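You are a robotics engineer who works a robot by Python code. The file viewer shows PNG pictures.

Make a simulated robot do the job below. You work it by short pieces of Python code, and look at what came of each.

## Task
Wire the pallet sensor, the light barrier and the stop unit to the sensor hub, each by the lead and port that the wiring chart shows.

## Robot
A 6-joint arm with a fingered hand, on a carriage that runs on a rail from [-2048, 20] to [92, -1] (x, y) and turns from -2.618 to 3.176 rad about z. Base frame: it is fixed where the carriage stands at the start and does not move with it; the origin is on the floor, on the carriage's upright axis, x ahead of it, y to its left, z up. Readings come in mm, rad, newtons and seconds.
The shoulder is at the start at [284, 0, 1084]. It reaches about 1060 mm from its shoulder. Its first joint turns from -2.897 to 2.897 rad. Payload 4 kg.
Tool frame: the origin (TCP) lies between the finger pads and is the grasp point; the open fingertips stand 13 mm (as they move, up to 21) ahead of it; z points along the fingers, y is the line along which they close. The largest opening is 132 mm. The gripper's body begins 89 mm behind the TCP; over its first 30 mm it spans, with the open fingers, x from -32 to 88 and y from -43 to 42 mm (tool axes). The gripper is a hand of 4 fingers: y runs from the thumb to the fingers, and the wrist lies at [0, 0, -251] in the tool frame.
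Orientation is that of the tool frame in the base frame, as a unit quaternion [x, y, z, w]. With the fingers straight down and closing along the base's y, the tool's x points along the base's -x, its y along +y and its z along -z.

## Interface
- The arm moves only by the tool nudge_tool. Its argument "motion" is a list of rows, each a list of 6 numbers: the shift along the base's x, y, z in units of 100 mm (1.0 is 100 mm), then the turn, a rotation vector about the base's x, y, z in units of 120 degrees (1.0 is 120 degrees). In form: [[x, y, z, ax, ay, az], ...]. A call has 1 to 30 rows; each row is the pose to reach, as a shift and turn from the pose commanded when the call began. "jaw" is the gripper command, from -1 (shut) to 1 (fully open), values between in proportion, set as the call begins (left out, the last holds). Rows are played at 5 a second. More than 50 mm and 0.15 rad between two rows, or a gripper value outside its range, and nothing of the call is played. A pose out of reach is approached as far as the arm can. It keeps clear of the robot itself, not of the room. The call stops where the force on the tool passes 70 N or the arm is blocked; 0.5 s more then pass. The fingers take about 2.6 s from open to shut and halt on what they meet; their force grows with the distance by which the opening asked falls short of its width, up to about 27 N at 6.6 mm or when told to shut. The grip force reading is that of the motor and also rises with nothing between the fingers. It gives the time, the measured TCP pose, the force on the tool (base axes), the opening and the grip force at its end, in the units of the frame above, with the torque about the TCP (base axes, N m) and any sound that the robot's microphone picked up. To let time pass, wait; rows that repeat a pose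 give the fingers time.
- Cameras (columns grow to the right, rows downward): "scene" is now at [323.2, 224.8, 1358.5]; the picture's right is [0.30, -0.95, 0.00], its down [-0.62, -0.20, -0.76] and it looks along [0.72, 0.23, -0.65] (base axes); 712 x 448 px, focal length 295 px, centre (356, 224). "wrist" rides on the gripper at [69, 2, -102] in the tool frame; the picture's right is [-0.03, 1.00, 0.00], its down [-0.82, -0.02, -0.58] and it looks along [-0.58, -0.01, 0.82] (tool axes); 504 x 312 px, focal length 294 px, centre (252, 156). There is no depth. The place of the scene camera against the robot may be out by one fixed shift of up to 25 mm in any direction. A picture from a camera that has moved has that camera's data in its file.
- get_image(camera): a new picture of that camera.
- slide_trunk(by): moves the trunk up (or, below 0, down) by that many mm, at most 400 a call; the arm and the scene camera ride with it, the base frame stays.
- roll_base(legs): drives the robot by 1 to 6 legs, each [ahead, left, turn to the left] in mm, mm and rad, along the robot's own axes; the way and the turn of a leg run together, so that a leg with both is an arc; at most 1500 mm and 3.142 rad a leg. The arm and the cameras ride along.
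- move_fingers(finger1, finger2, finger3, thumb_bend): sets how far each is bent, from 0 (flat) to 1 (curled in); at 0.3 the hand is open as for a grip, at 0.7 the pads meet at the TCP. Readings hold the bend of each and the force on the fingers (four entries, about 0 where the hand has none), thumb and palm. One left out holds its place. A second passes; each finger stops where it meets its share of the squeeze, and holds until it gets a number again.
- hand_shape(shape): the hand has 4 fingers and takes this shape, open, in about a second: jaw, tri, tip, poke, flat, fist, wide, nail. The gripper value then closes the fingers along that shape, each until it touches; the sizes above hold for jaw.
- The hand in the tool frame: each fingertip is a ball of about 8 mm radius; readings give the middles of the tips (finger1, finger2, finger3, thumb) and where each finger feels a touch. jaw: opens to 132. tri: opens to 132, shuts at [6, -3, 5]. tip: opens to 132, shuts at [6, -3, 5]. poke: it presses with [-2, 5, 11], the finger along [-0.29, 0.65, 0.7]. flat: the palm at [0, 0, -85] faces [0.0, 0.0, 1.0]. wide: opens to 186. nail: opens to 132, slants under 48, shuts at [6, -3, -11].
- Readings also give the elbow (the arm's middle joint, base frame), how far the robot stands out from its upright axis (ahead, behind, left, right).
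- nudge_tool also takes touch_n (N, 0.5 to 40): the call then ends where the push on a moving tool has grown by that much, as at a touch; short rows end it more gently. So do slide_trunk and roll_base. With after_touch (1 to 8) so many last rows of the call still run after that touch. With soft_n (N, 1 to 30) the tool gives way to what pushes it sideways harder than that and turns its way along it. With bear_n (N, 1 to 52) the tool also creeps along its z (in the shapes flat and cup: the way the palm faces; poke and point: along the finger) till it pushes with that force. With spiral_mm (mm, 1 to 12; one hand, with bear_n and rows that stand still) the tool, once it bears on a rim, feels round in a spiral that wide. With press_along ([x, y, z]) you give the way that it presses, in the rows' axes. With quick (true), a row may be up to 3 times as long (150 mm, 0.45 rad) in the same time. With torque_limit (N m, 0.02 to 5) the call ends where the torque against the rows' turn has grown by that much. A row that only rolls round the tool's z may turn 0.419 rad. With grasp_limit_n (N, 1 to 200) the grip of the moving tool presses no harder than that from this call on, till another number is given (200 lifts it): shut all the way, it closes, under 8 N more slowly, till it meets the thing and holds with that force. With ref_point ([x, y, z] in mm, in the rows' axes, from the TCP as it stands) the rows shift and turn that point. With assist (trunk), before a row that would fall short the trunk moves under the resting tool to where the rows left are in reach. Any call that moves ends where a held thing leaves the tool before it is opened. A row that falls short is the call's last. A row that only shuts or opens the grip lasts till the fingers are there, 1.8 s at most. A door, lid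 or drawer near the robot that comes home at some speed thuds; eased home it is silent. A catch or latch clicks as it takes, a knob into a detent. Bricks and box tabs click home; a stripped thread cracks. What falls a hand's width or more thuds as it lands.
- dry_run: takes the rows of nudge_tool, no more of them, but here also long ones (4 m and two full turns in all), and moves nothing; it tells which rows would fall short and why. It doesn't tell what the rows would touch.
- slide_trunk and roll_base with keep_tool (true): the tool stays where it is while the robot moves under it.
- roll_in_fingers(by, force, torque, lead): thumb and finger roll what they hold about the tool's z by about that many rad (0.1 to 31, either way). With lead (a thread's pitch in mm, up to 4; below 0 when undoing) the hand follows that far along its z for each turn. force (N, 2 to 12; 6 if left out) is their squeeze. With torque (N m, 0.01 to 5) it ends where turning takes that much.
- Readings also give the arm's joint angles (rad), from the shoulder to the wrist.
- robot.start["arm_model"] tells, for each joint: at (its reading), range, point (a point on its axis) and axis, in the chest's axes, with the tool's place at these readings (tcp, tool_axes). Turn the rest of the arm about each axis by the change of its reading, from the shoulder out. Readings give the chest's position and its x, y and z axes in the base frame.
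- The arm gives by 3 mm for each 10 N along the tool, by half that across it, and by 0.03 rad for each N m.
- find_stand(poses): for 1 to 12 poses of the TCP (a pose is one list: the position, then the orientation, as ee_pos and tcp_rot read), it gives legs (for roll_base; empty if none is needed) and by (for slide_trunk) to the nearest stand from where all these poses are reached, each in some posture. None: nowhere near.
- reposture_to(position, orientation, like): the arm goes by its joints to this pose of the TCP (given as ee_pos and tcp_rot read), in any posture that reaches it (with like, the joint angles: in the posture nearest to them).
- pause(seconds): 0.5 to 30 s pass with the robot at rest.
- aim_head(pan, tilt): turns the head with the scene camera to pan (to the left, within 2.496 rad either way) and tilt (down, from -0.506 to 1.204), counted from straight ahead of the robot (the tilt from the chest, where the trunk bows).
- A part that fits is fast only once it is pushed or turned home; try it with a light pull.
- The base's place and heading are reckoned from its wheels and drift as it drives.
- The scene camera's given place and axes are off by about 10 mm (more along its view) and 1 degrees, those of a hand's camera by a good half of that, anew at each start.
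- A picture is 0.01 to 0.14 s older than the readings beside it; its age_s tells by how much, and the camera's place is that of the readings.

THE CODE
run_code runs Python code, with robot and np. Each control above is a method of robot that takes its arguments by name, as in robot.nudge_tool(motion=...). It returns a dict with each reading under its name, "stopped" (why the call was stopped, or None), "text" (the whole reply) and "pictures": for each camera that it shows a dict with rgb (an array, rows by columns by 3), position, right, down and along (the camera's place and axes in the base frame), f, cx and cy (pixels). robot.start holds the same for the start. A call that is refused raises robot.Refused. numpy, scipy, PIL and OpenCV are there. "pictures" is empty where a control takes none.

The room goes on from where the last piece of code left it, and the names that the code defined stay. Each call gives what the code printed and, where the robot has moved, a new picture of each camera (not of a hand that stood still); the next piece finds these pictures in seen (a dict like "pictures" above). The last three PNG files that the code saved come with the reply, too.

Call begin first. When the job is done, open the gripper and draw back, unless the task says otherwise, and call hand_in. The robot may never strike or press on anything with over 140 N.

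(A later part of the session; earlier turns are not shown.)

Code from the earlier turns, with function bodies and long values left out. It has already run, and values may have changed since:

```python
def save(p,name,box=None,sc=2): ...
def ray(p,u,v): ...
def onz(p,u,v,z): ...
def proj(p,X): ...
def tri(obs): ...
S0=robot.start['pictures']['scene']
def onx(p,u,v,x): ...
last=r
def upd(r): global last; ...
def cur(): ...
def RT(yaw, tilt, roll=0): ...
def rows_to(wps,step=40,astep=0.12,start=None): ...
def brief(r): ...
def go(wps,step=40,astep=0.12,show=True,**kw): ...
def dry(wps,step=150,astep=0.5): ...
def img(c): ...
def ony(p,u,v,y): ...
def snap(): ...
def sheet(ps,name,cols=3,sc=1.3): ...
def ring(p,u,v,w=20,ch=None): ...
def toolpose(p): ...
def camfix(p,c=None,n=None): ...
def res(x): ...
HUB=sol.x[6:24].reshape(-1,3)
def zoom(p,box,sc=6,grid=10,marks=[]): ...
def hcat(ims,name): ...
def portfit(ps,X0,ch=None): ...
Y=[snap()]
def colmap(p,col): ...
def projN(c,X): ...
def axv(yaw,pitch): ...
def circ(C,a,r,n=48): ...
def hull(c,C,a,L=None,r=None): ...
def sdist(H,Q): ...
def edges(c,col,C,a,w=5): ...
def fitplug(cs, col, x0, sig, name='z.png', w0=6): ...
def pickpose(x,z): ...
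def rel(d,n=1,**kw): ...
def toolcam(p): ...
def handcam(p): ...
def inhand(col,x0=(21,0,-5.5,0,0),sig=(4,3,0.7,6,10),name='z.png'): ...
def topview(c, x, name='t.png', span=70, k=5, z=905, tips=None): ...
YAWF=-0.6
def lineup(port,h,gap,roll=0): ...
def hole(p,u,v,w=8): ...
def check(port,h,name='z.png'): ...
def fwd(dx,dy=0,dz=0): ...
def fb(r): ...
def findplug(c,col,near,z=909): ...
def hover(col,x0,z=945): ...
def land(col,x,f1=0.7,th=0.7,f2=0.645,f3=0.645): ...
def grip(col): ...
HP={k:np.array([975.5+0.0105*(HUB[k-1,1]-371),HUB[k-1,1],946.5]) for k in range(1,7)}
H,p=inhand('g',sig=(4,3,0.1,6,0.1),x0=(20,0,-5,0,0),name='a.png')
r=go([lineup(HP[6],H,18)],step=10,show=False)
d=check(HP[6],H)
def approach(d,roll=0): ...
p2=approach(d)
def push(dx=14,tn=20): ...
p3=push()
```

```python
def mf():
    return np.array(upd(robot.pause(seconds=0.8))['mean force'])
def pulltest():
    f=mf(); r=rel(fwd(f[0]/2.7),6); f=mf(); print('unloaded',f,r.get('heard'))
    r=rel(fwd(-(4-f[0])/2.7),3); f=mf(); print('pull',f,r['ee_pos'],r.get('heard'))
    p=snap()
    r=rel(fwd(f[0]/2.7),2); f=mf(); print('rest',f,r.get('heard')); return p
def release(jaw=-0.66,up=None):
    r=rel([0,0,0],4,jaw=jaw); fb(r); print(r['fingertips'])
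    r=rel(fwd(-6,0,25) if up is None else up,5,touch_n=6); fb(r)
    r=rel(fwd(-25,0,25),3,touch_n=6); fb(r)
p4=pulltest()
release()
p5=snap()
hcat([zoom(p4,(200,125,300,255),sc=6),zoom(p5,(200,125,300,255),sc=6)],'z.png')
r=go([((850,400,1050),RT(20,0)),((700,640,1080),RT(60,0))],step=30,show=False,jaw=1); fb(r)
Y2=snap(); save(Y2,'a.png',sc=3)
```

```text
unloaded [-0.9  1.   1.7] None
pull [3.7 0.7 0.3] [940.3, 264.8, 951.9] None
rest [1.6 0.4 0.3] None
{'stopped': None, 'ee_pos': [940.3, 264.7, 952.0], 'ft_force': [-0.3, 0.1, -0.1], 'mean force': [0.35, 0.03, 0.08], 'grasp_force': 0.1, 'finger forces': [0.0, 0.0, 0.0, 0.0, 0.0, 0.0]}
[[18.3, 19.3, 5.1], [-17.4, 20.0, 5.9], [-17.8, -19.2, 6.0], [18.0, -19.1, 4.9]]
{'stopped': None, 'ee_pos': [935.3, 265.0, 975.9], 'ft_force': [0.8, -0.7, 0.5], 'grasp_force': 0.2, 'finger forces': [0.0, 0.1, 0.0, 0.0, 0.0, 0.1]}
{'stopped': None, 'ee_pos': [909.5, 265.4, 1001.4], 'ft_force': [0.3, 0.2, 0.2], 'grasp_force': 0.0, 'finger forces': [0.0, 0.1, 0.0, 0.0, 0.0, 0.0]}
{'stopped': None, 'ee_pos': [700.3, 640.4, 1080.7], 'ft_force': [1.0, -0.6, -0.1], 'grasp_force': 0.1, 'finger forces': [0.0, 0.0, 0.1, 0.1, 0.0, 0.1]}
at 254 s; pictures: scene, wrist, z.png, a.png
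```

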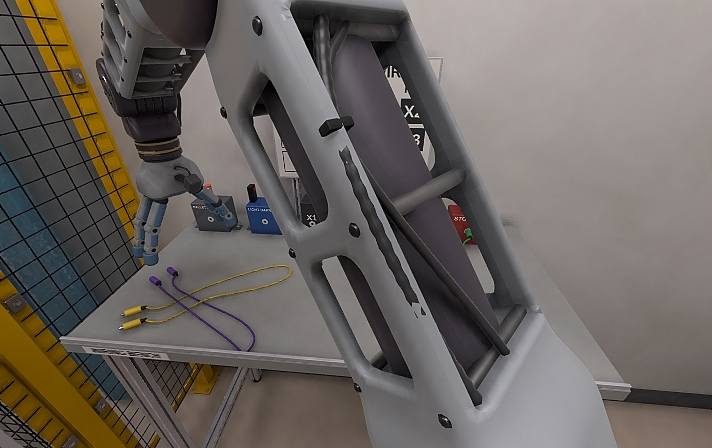

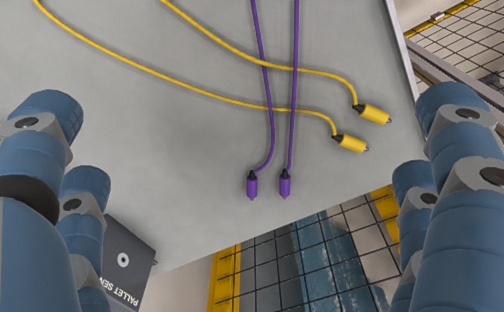

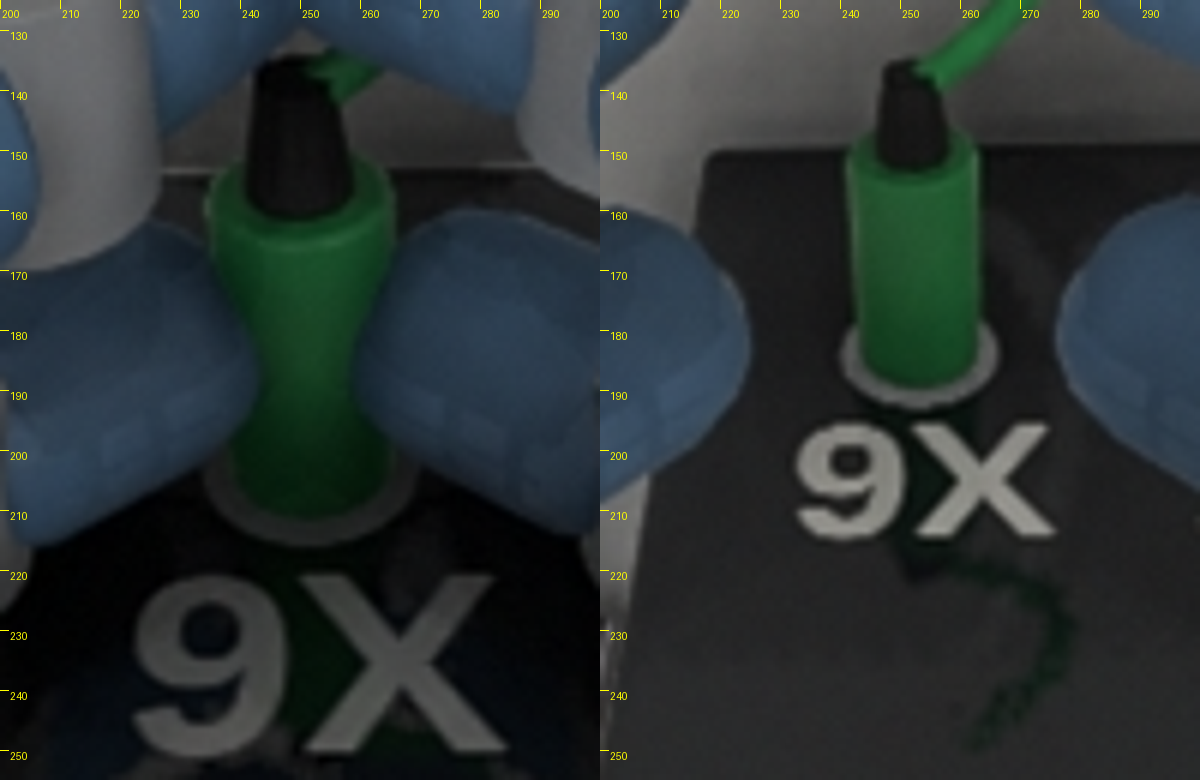

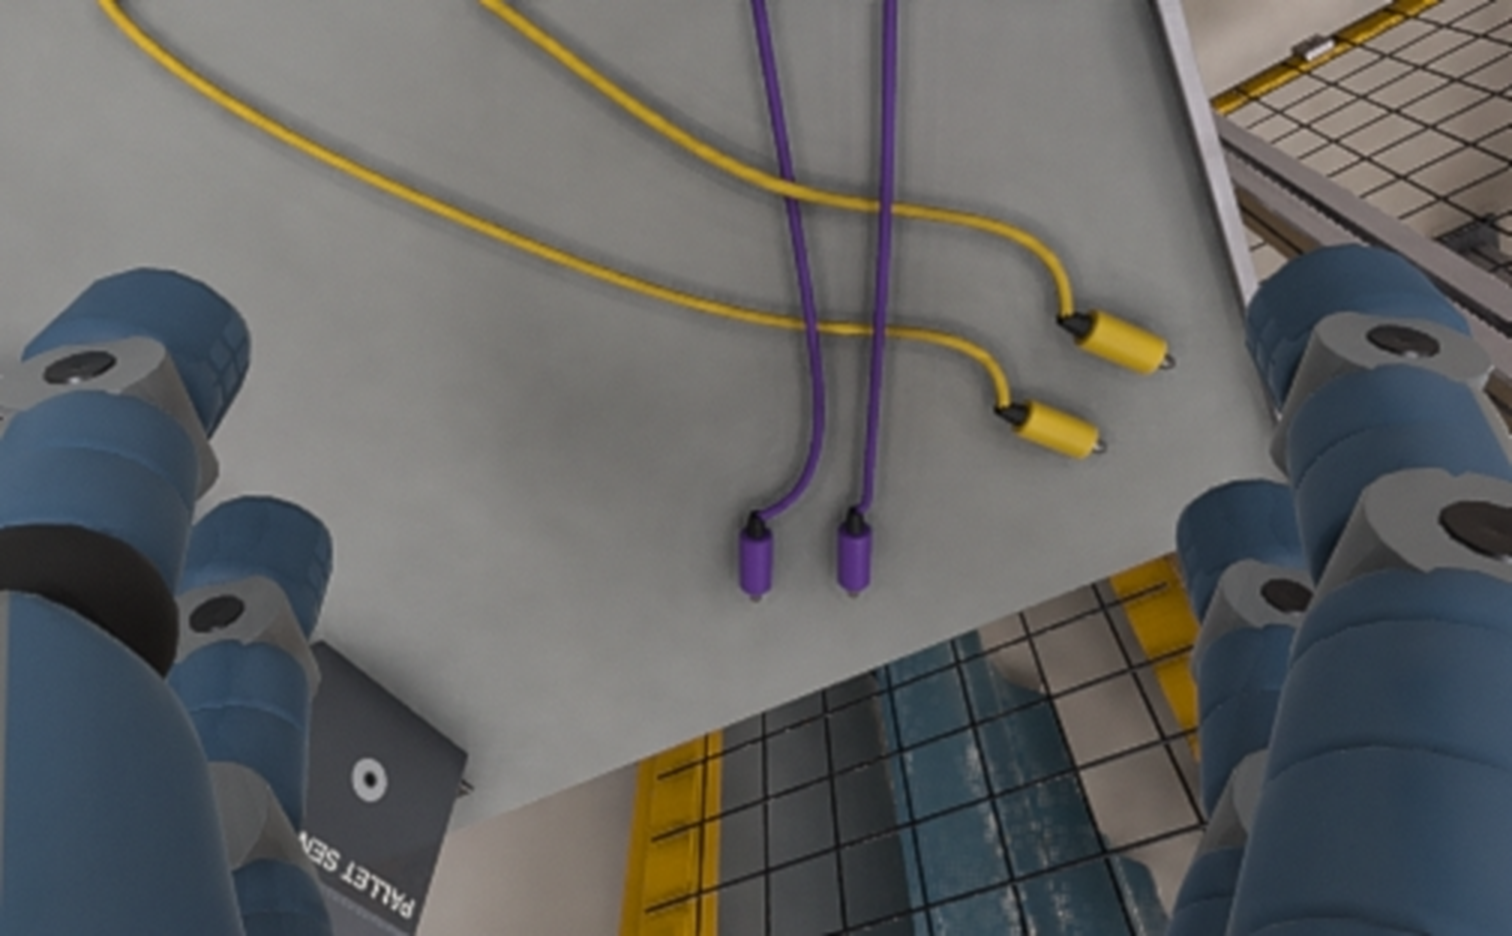

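```python
c=camfix(Y2)
print(findplug(c,'p',(760,780,909))); print(findplug(c,'y',(640,770,909)))
xp1=onz(c,284.7,186,909); print(xp1)
x=fitplug([c,camfix(Y[1])],'p',list(xp1)+[65,0],[5,5,0.3,10,0.1],name='a.png',w0=4)
dry([pickpose(x,945),pickpose(x,913)])
upd(robot.move_fingers(finger1=0.3,thumb_bend=0.3,finger2=0.55,finger3=0.55))
x=hover('p',x)
```

```text
[(array([752.8, 810.7, 909. ]), np.float64(62.57532978315761), 211), (array([788.5, 792.2, 909. ]), np.float64(57.0927204972468), 197)]
[(array([525.4, 709.7, 909. ]), np.float64(143.24505114894126), 38), (array([626.1, 771.4, 909. ]), np.float64(122.56333780259094), 345), (array([658.3, 794.1, 909. ]), np.float64(120.9972354415433), 298), (array([654.1, 882.7, 909. ]), np.float64(176.77463519855846), 156), (array([654.9, 913.1, 909. ]), np.float64(89.97559999621195), 394), (array([660.7, 959.2, 909. ]), np.float64(85.43791087603977), 182), (array([937.6, 947.6, 909. ]), np.float64(52.789131376766626), 1789)]
[752.2 809.  909. ]
plug [751.32, 808.66, 908.9, 61.86, -0.0] sd [0.19, 0.38, 0.32, 0.59, 0.1] n [33, 45] rms px 0.3
every row is in reach
fingertips at the last pose, as now bent (base frame): [[667.0, 809.0, 907.0], [684.0, 841.0, 908.0], [815.0, 771.0, 907.0], [798.0, 740.0, 908.0]]
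plug [750.75, 809.04, 908.81, 61.71, 0.01] sd [0.14, 0.24, 0.3, 0.33, 0.1] n [79] rms px 0.27
[-0.283, 1.018, 0.0, 0.864, -0.009, 1.26, -1.693]
at 258 s; pictures: scene, wrist, a.png, z.png, t.png
```

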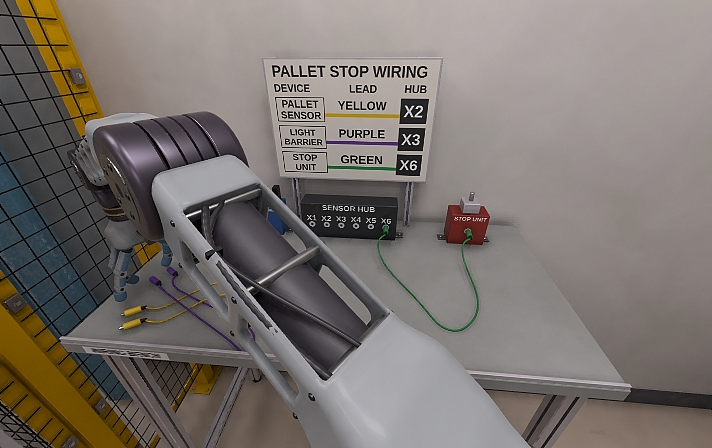

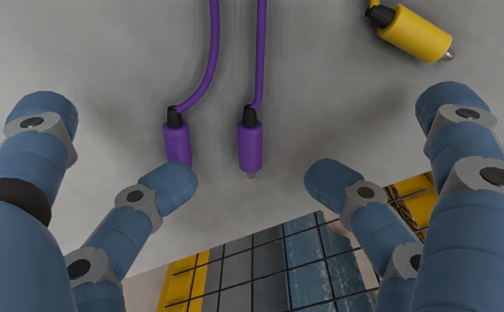

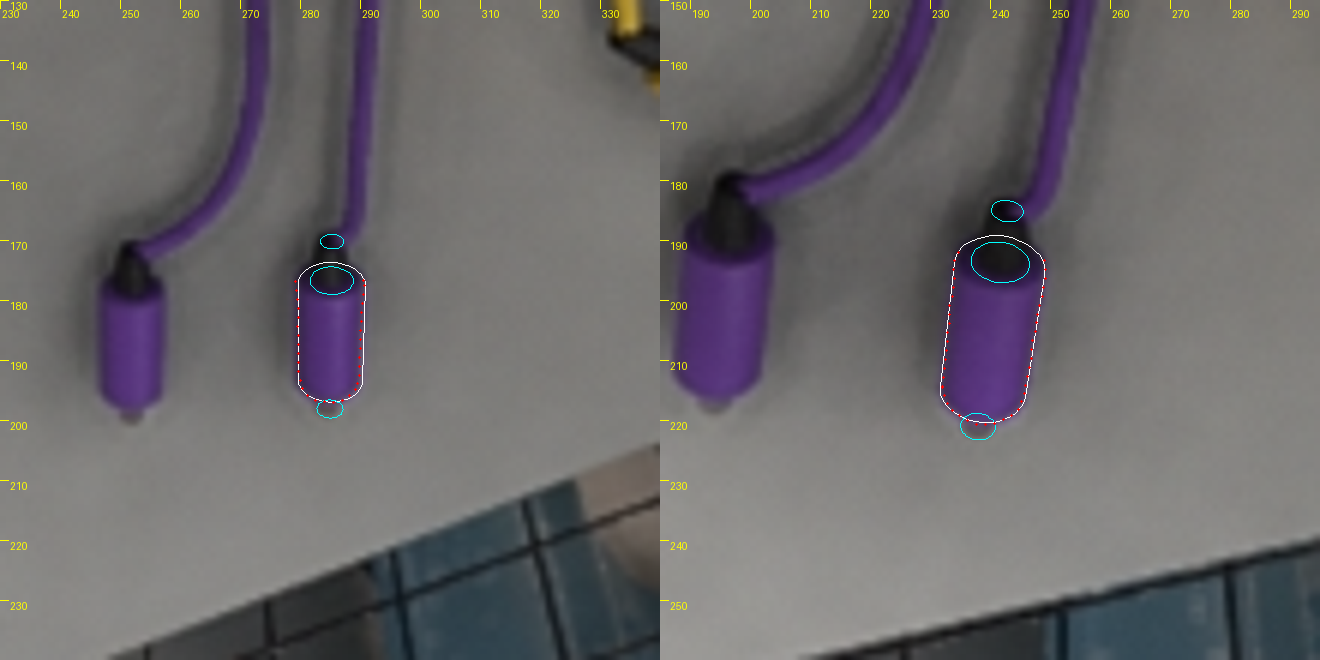

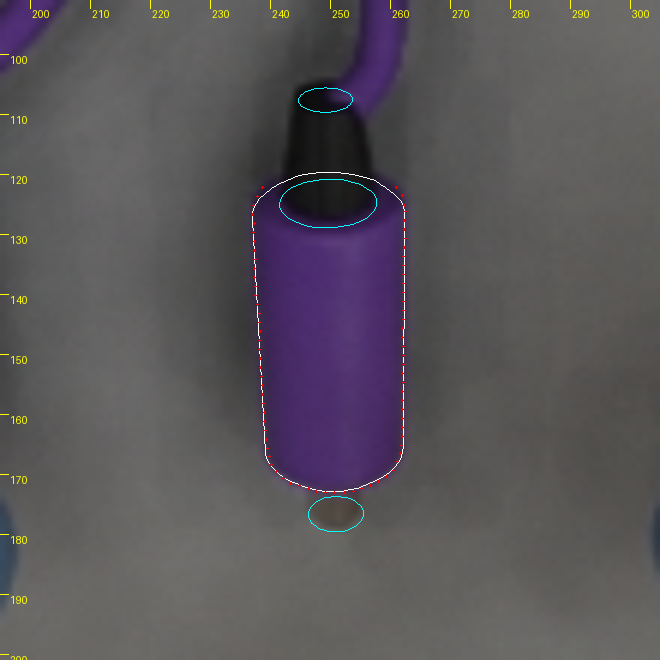

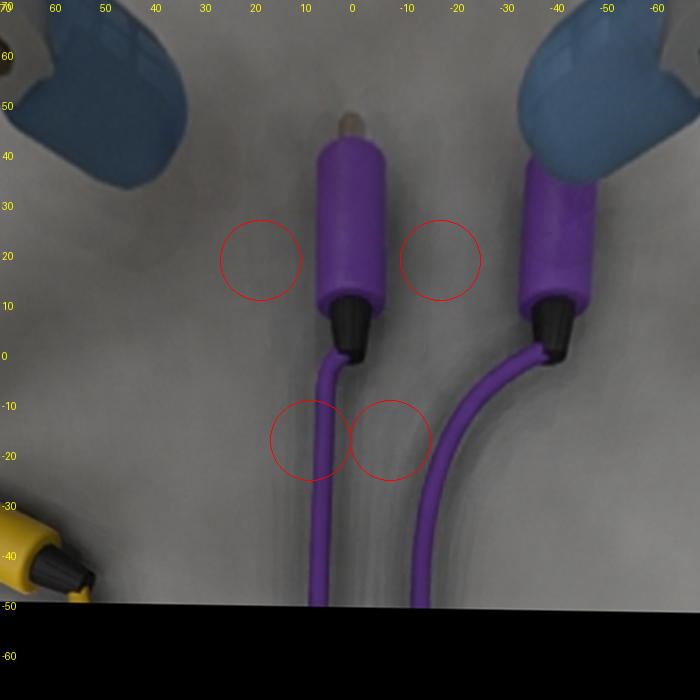

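```python
r,h=land('p',x,f1=0.645,th=0.705)
```

```text
[[18.0, 18.2, 4.3], [-18.1, 17.7, 4.5], [-17.5, -17.7, 5.2], [17.6, -8.6, 4.6]]
{'stopped': "stopped in row 13: the force on the tool changed by as much as was asked; the commanded pose now lies on the row's line, as far along as the tool got", 'ee_pos': [740.6, 790.2, 915.3], 'ft_force': [-0.2, 0.8, 0.7], 'grasp_force': 0.9, 'finger forces': [0.6, 0.0, 0.0, 0.0, 0.0, 0.0]}
   > stopped in row 13 the force on the tool changed by as much as was asked; the commanded pose now lies on the row's line, as far along as the tool got
plug [18.22, 0.58, -4.25, -1.3, 0.02] sd [0.42, 0.04, 0.42, 0.26, 0.1] n [92] rms px 0.27
at 266 s; pictures: scene, wrist, a.png
```

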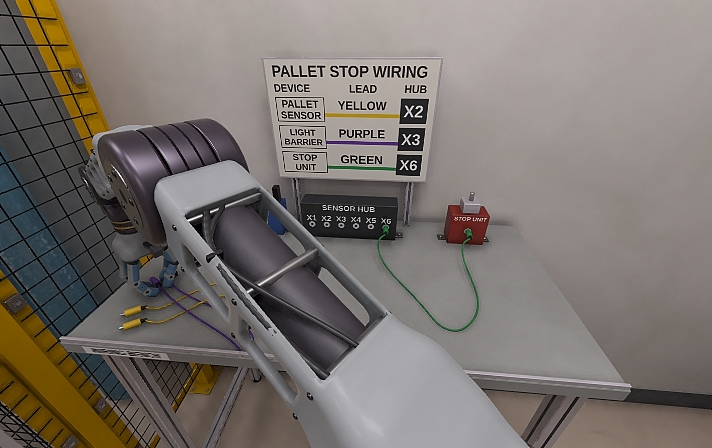

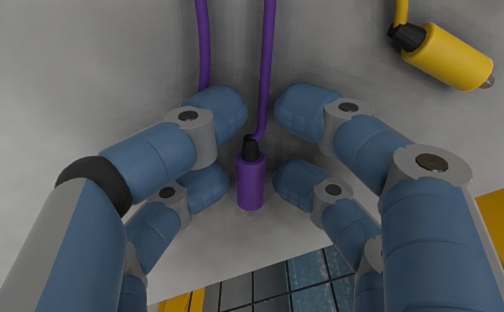

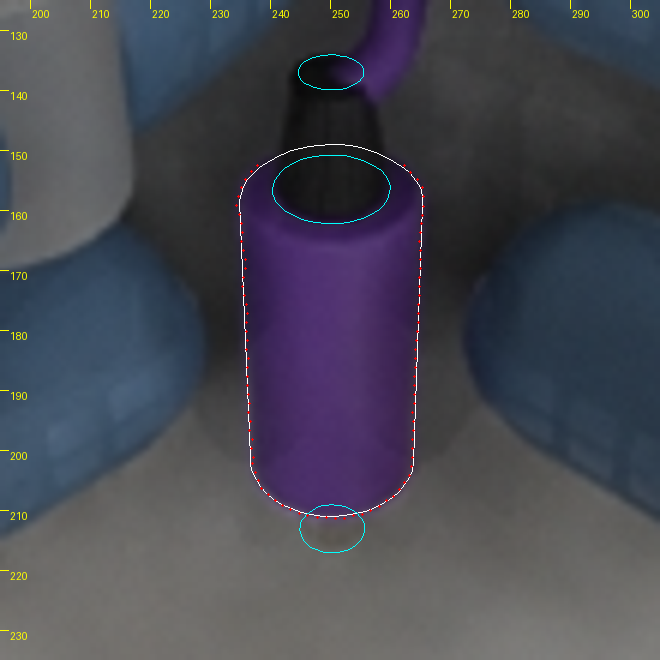

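```python
r=rel(-1.5*axv(x[3],0)+[0,0,0.3],2)
H=grip('p')
```

```text
{'stopped': None, 'ee_pos': [738.0, 788.2, 914.3], 'ft_force': [-1.0, -0.3, 5.8], 'mean force': [-0.4, -0.82, 5.04], 'grasp_force': 3.0, 'finger forces': [4.5, 0.0, 0.8, 0.0, 0.5, 0.1]}
[[18.6, 17.4, 15.0], None, [-16.8, -16.7, 15.2], [20.1, -9.9, 14.6]]
{'stopped': None, 'ee_pos': [738.3, 788.3, 914.2], 'ft_force': [-0.4, -0.3, 3.1], 'mean force': [-0.2, -0.29, 4.98], 'grasp_force': 26.9, 'finger forces': [0.0, 23.4, 24.2, 0.0, 0.0, 0.1]}
[[18.5, 9.2, 4.4], [-18.1, 10.5, 5.5], [-18.4, -11.2, 5.4], [17.7, 0.8, 3.3]] [None, [-17.4, 6.8, 5.8], [-18.0, -7.2, 5.6], None]
plug [20.37, 0.7, -5.01, -0.82, -0.0] sd [0.15, 0.06, 0.1, 0.32, 0.1] n [52] rms px 0.66
{'stopped': None, 'ee_pos': [740.1, 786.4, 921.3], 'ft_force': [-0.4, -1.1, -0.1], 'grasp_force': 26.6, 'finger forces': [0.0, 22.5, 23.3, 0.1, 0.0, 0.1]}
plug [20.15, 0.66, -5.02, -0.7, -0.01] sd [0.15, 0.08, 0.1, 0.4, 0.1] n [47] rms px 0.75
at 273 s; pictures: scene, wrist, a.png, z.png
```

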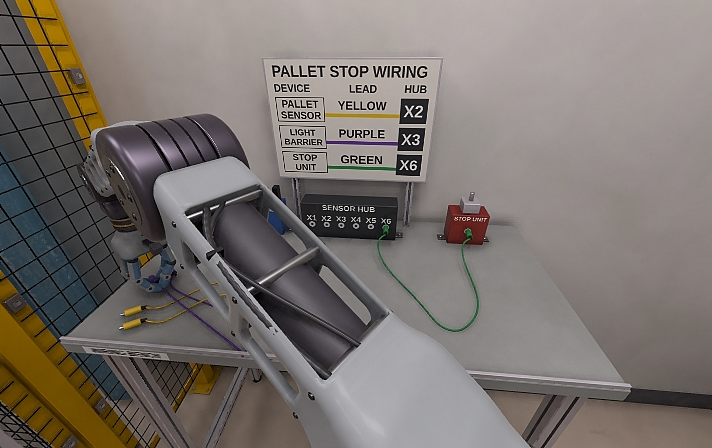

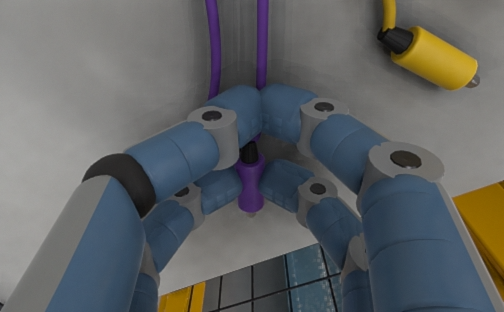

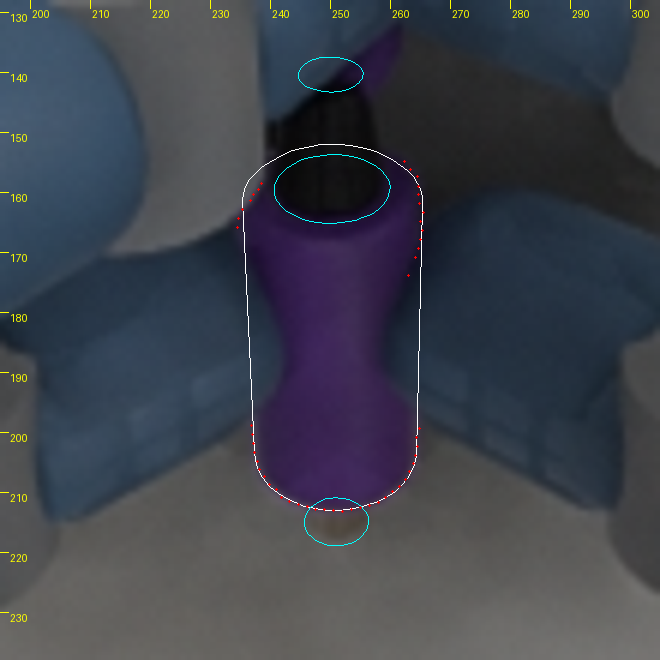

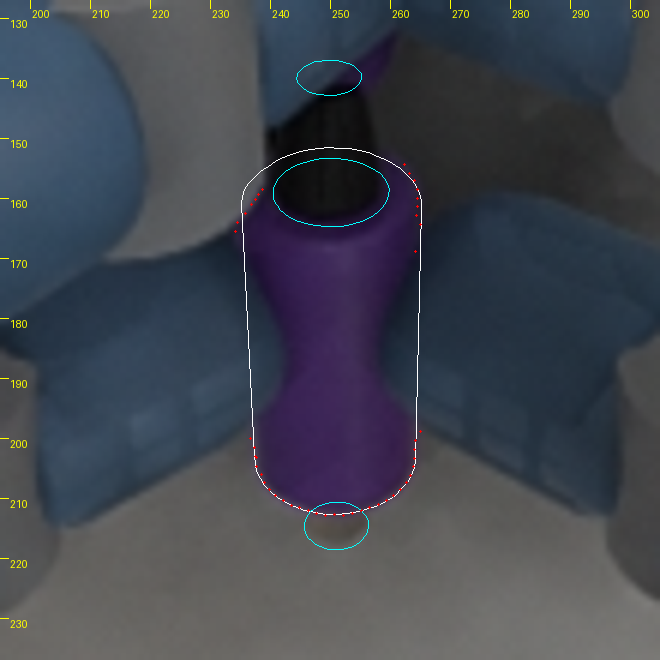

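```python
r=go([((735,778,960),None),((720,740,1020),None),((760,620,1070),RT(35,0))],step=16,astep=0.08,show=False); fb(r)
pa=img('wrist'); save(pa,'b.png')
r=go([((830,460,1040),RT(5,0)),((880,392,962),RT(YAWF,0))],step=16,astep=0.08,show=False); fb(r)
H,p=inhand('p',sig=(4,3,0.1,6,0.1),x0=(20,0,-5,0,0),name='a.png')
```

```text
{'stopped': None, 'ee_pos': [760.0, 619.7, 1069.5], 'ft_force': [-0.3, -0.6, -0.4], 'grasp_force': 27.1, 'finger forces': [0.1, 22.4, 23.4, 0.0, 0.1, 0.0]}
{'stopped': None, 'ee_pos': [878.9, 393.6, 961.7], 'ft_force': [-0.2, -0.4, 0.1], 'grasp_force': 27.0, 'finger forces': [0.0, 0.0, 0.1, 0.0, 0.0, 0.0]}
   > heard thud
plug [20.08, -2.38, -5.0, 1.41, -0.0] sd [4.0, 1.14, 0.1, 6.04, 0.1] n [1] rms px 0.03
at 283 s; pictures: scene, wrist, b.png, a.png
```

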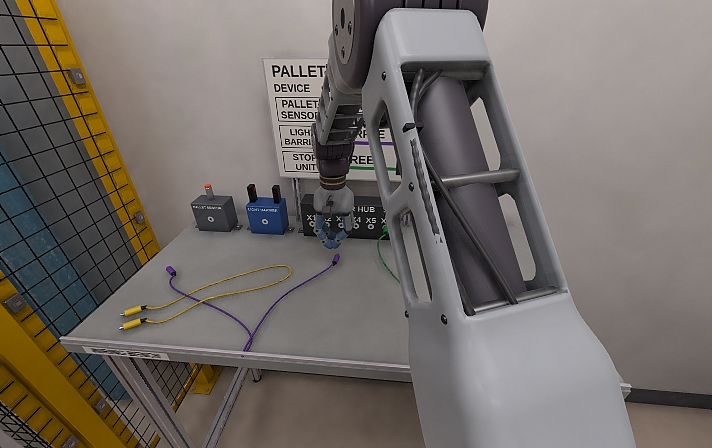

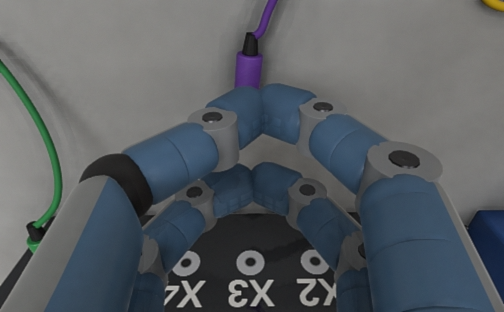

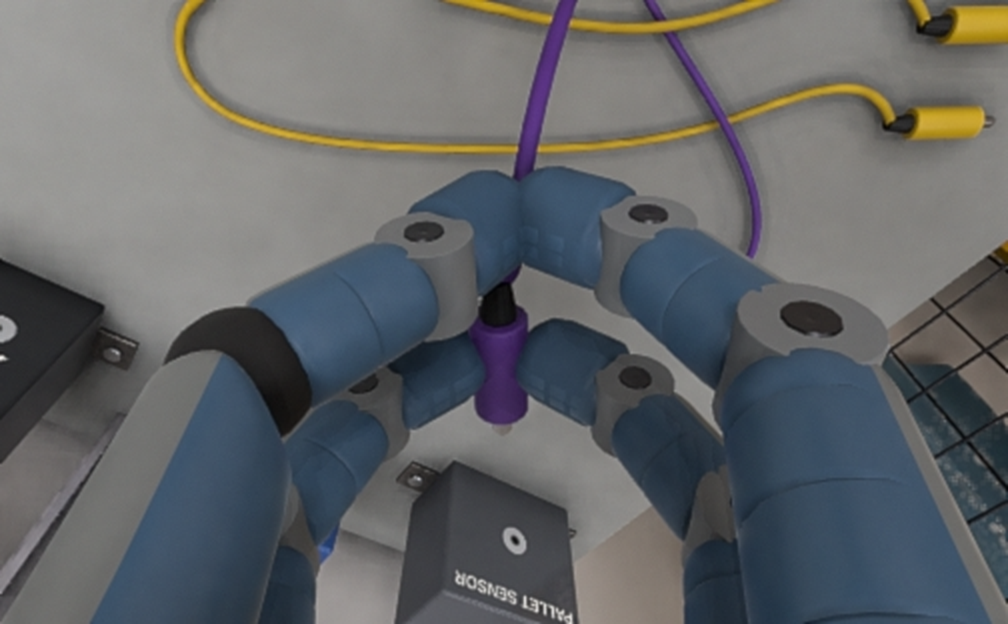

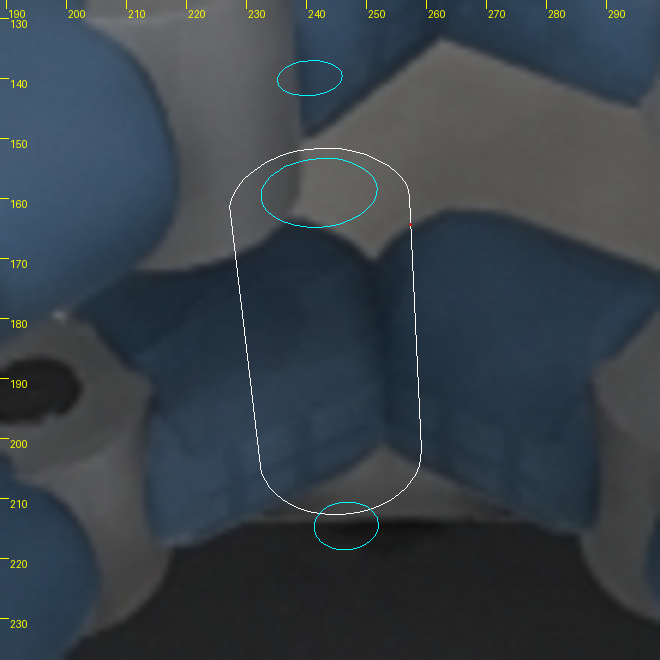

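```python
sc1=seen['scene']
r=go([((860,400,1010),None),((660,510,1000),RT(-90,0))],step=30,astep=0.12,show=False,jaw=0.6); fb(r); print(r['joint angles'])
r=go([((620,500,975),RT(-90,0))],show=False)
pa=snap()
hcat([zoom(sc1,(200,300,300,380),sc=8),zoom(S0,(210,250,290,310),sc=8)],'a.png')
save(pa,'b.png',sc=3)
```

```text
{'stopped': None, 'ee_pos': [660.3, 508.9, 1000.6], 'ft_force': [-0.1, 0.3, 0.3], 'grasp_force': 0.1, 'finger forces': [0.0, 0.1, 0.0, 0.0, 0.1, 0.0]}
[-0.082, 0.337, 0.0, 1.962, -0.005, 0.843, 0.764]
at 288 s; pictures: scene, wrist, a.png, b.png
```

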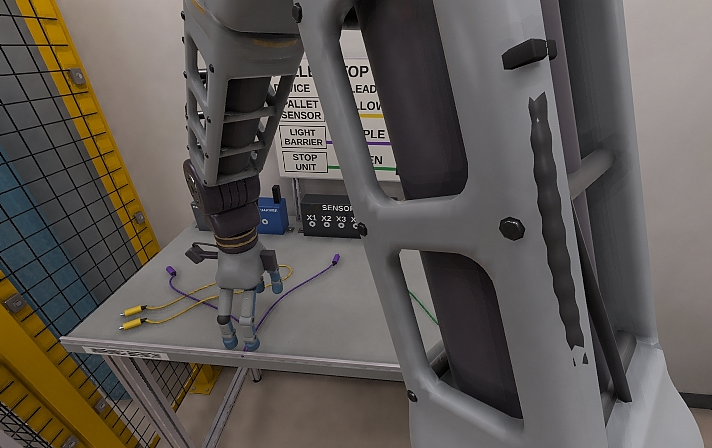

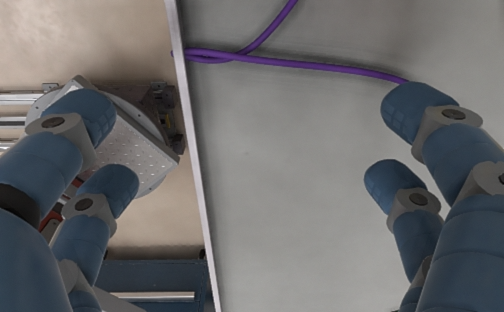

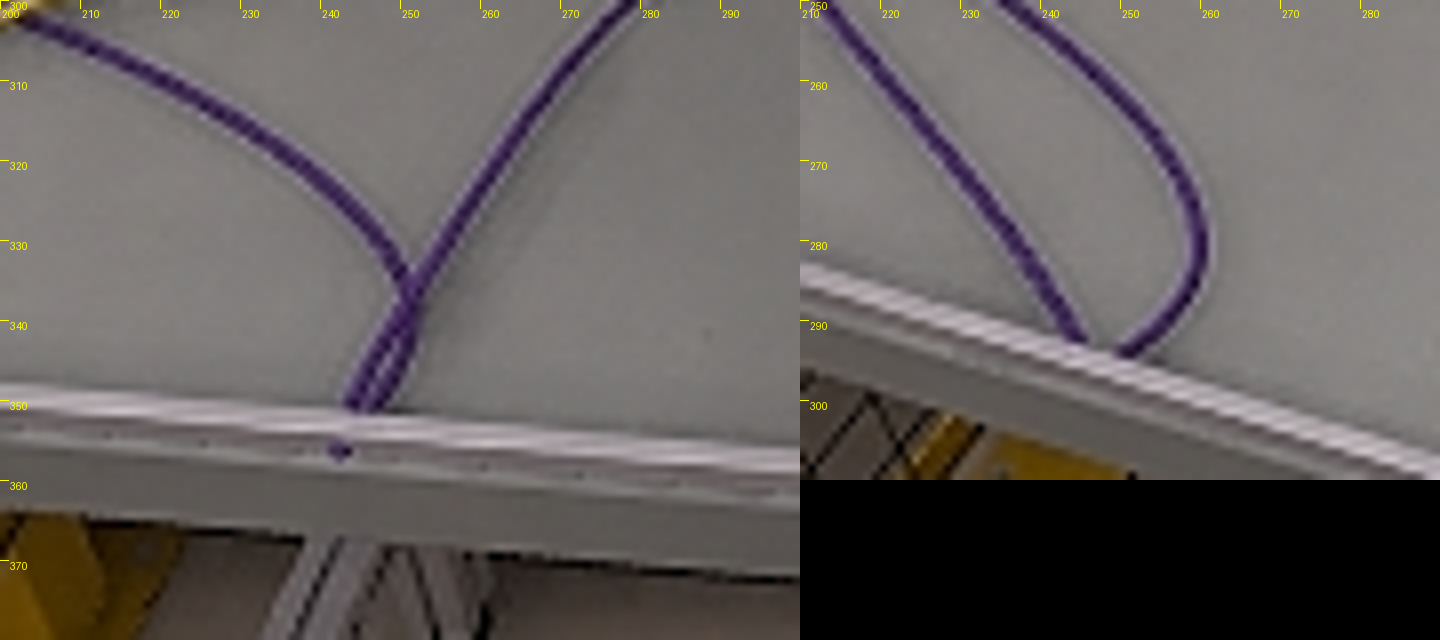

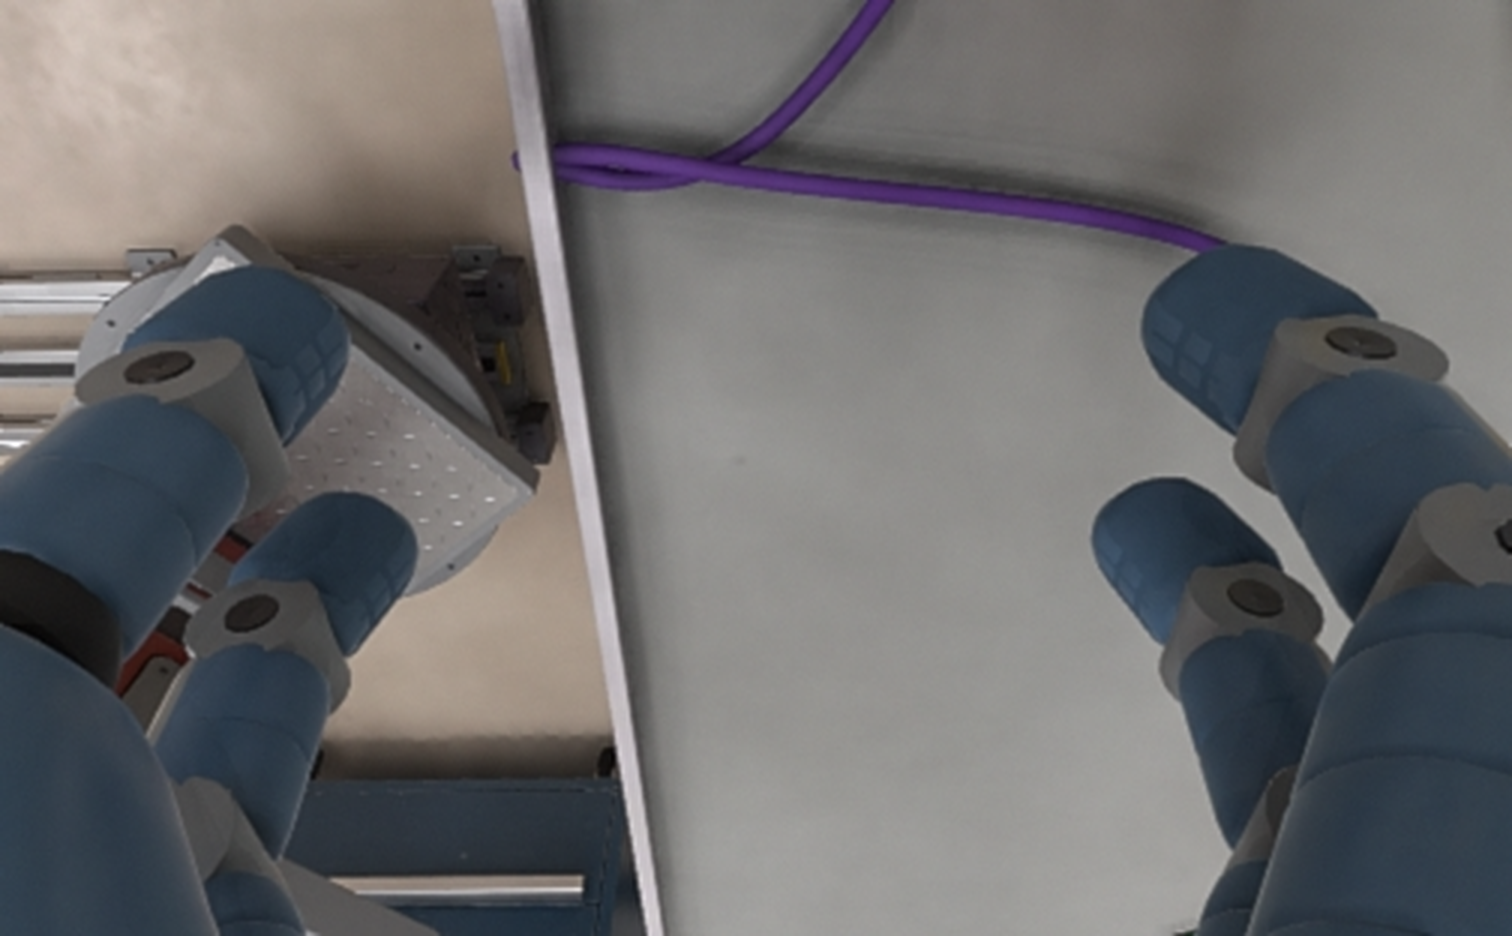

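```python
r=go([((585,530,960),RT(0,15))],show=False); fb(r)
pb=snap()
r=go([((575,545,950),RT(-40,10))],show=False); fb(r)
pc=snap()
sheet([pb,pc],'a.png',cols=2,sc=2)
```

```text
{'stopped': None, 'ee_pos': [585.7, 529.9, 959.9], 'ft_force': [-0.2, 0.2, 0.5], 'grasp_force': 0.0, 'finger forces': [0.1, 0.1, 0.0, 0.1, 0.1, 0.1]}
{'stopped': None, 'ee_pos': [574.7, 545.3, 951.4], 'ft_force': [0.3, -0.1, -0.2], 'grasp_force': 0.2, 'finger forces': [0.0, 0.0, 0.1, 0.1, 0.0, 0.1]}
at 294 s; pictures: scene, wrist
```

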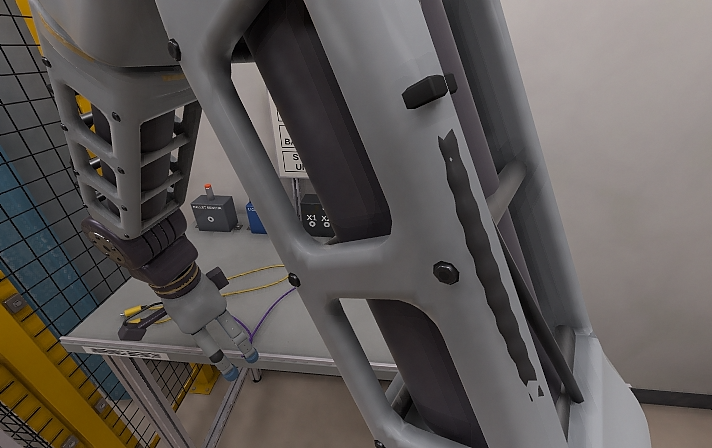

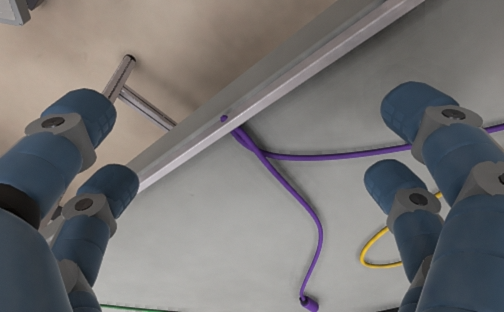

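```python
hcat([zoom(pb,(200,30,320,150),sc=7),zoom(pc,(180,70,300,190),sc=7)],'z.png')
save(pb,'b.png',sc=2)
```

```text
at 294 s; pictures: z.png, b.png
```

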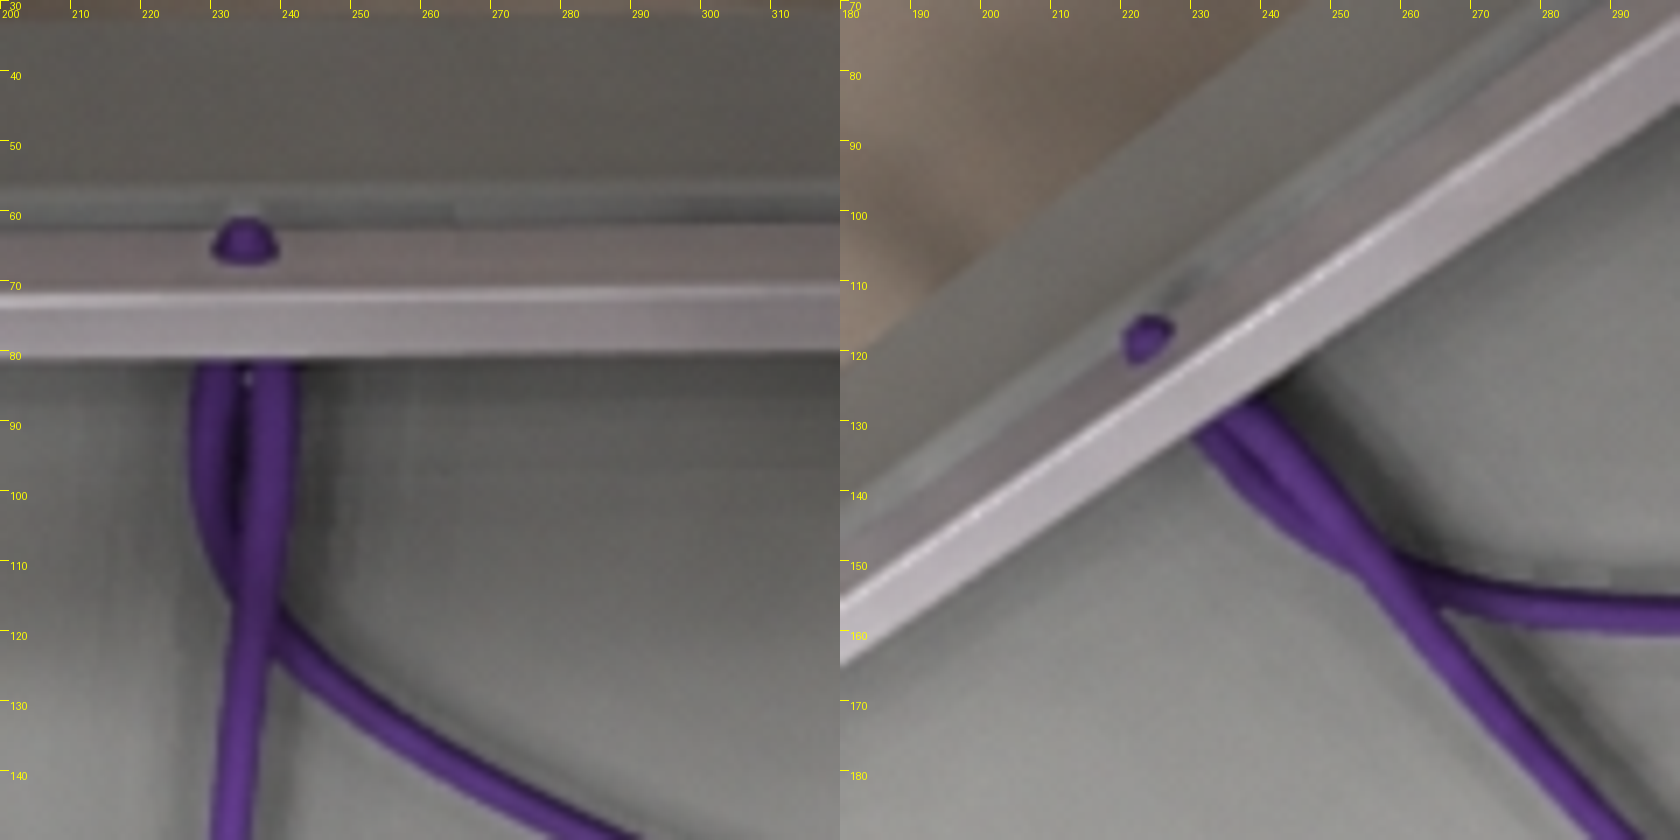

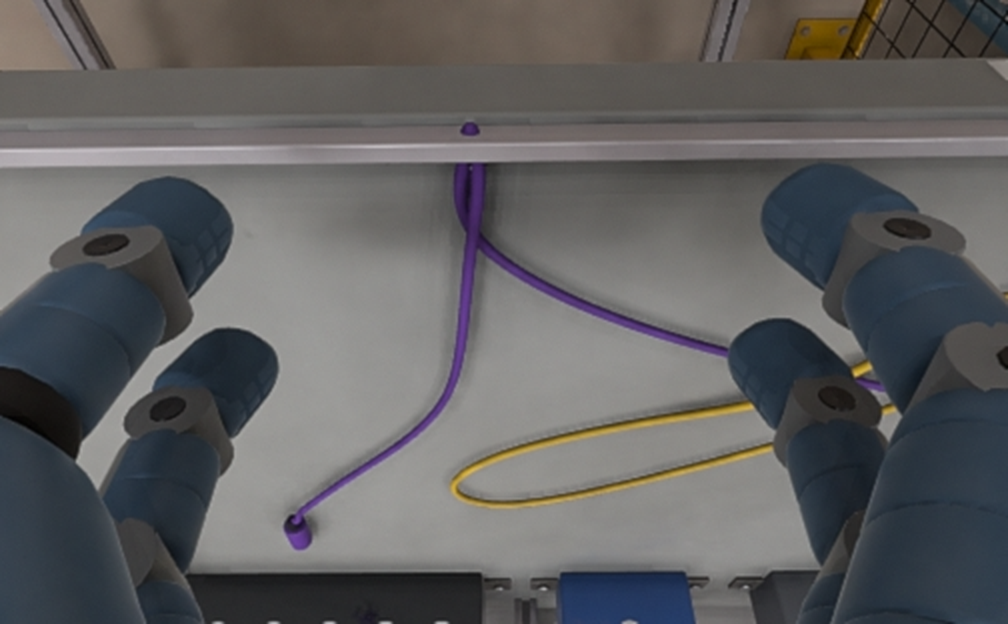

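```python
cb,cc_=camfix(pb),camfix(pc)
APEX,e=tri([(cb,235,64.5),(cc_,224,118.5)]); print(APEX,e)
print('lip',onx(cb,250,62.5,APEX[0]+1),onx(cb,250,72,APEX[0]+1))
r=go([((600,530,1010),RT(-20,0)),((830,400,1000),RT(-10,0))],show=False); fb(r)
upd(robot.move_fingers(finger1=0.3,thumb_bend=0.3,finger2=0.55,finger3=0.55))
p=snap(); c=camfix(p); f=findplug(c,'p',(860,395,909)); print(f)
```

```text
[579.8 522.5 903.1] [array([-0.1,  0.8]), array([-0.3, -0.7])]
lip [580.8 530.4 899.3] [580.8 530.4 907.9]
{'stopped': None, 'ee_pos': [829.8, 398.4, 999.3], 'ft_force': [0.2, 0.1, 0.0], 'grasp_force': 0.1, 'finger forces': [0.1, 0.0, 0.0, 0.0, 0.0, 0.0]}
[(array([869.3, 392.9, 909. ]), np.float64(172.34100329195448), 609)]
at 298 s; pictures: scene, wrist
```

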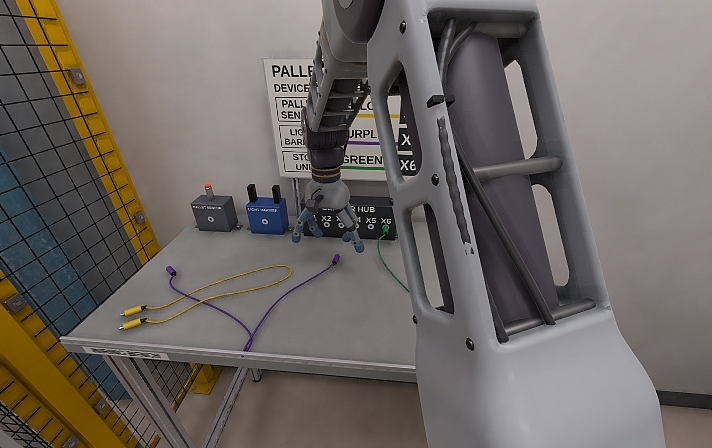

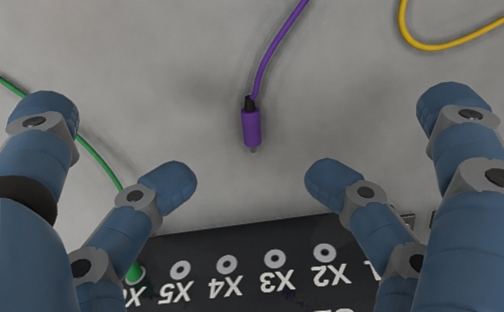

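```python
x=fitplug([c],'p',[869,393,909,-8,0],[5,5,0.3,10,0.1],name=None)
S_BACK=3.5
x=hover('p',x)
```

```text
plug [867.67, 393.14, 908.97, -7.04, 0.0] sd [0.25, 0.08, 0.3, 0.48, 0.1] n [60] rms px 0.17
plug [868.03, 393.73, 908.9, -7.39, 0.01] sd [0.31, 0.07, 0.35, 0.31, 0.1] n [79] rms px 0.26
[0.284, 0.599, 0.0, 1.688, -0.007, 0.853, -1.052]
at 300 s; pictures: scene, wrist, z.png, t.png
```

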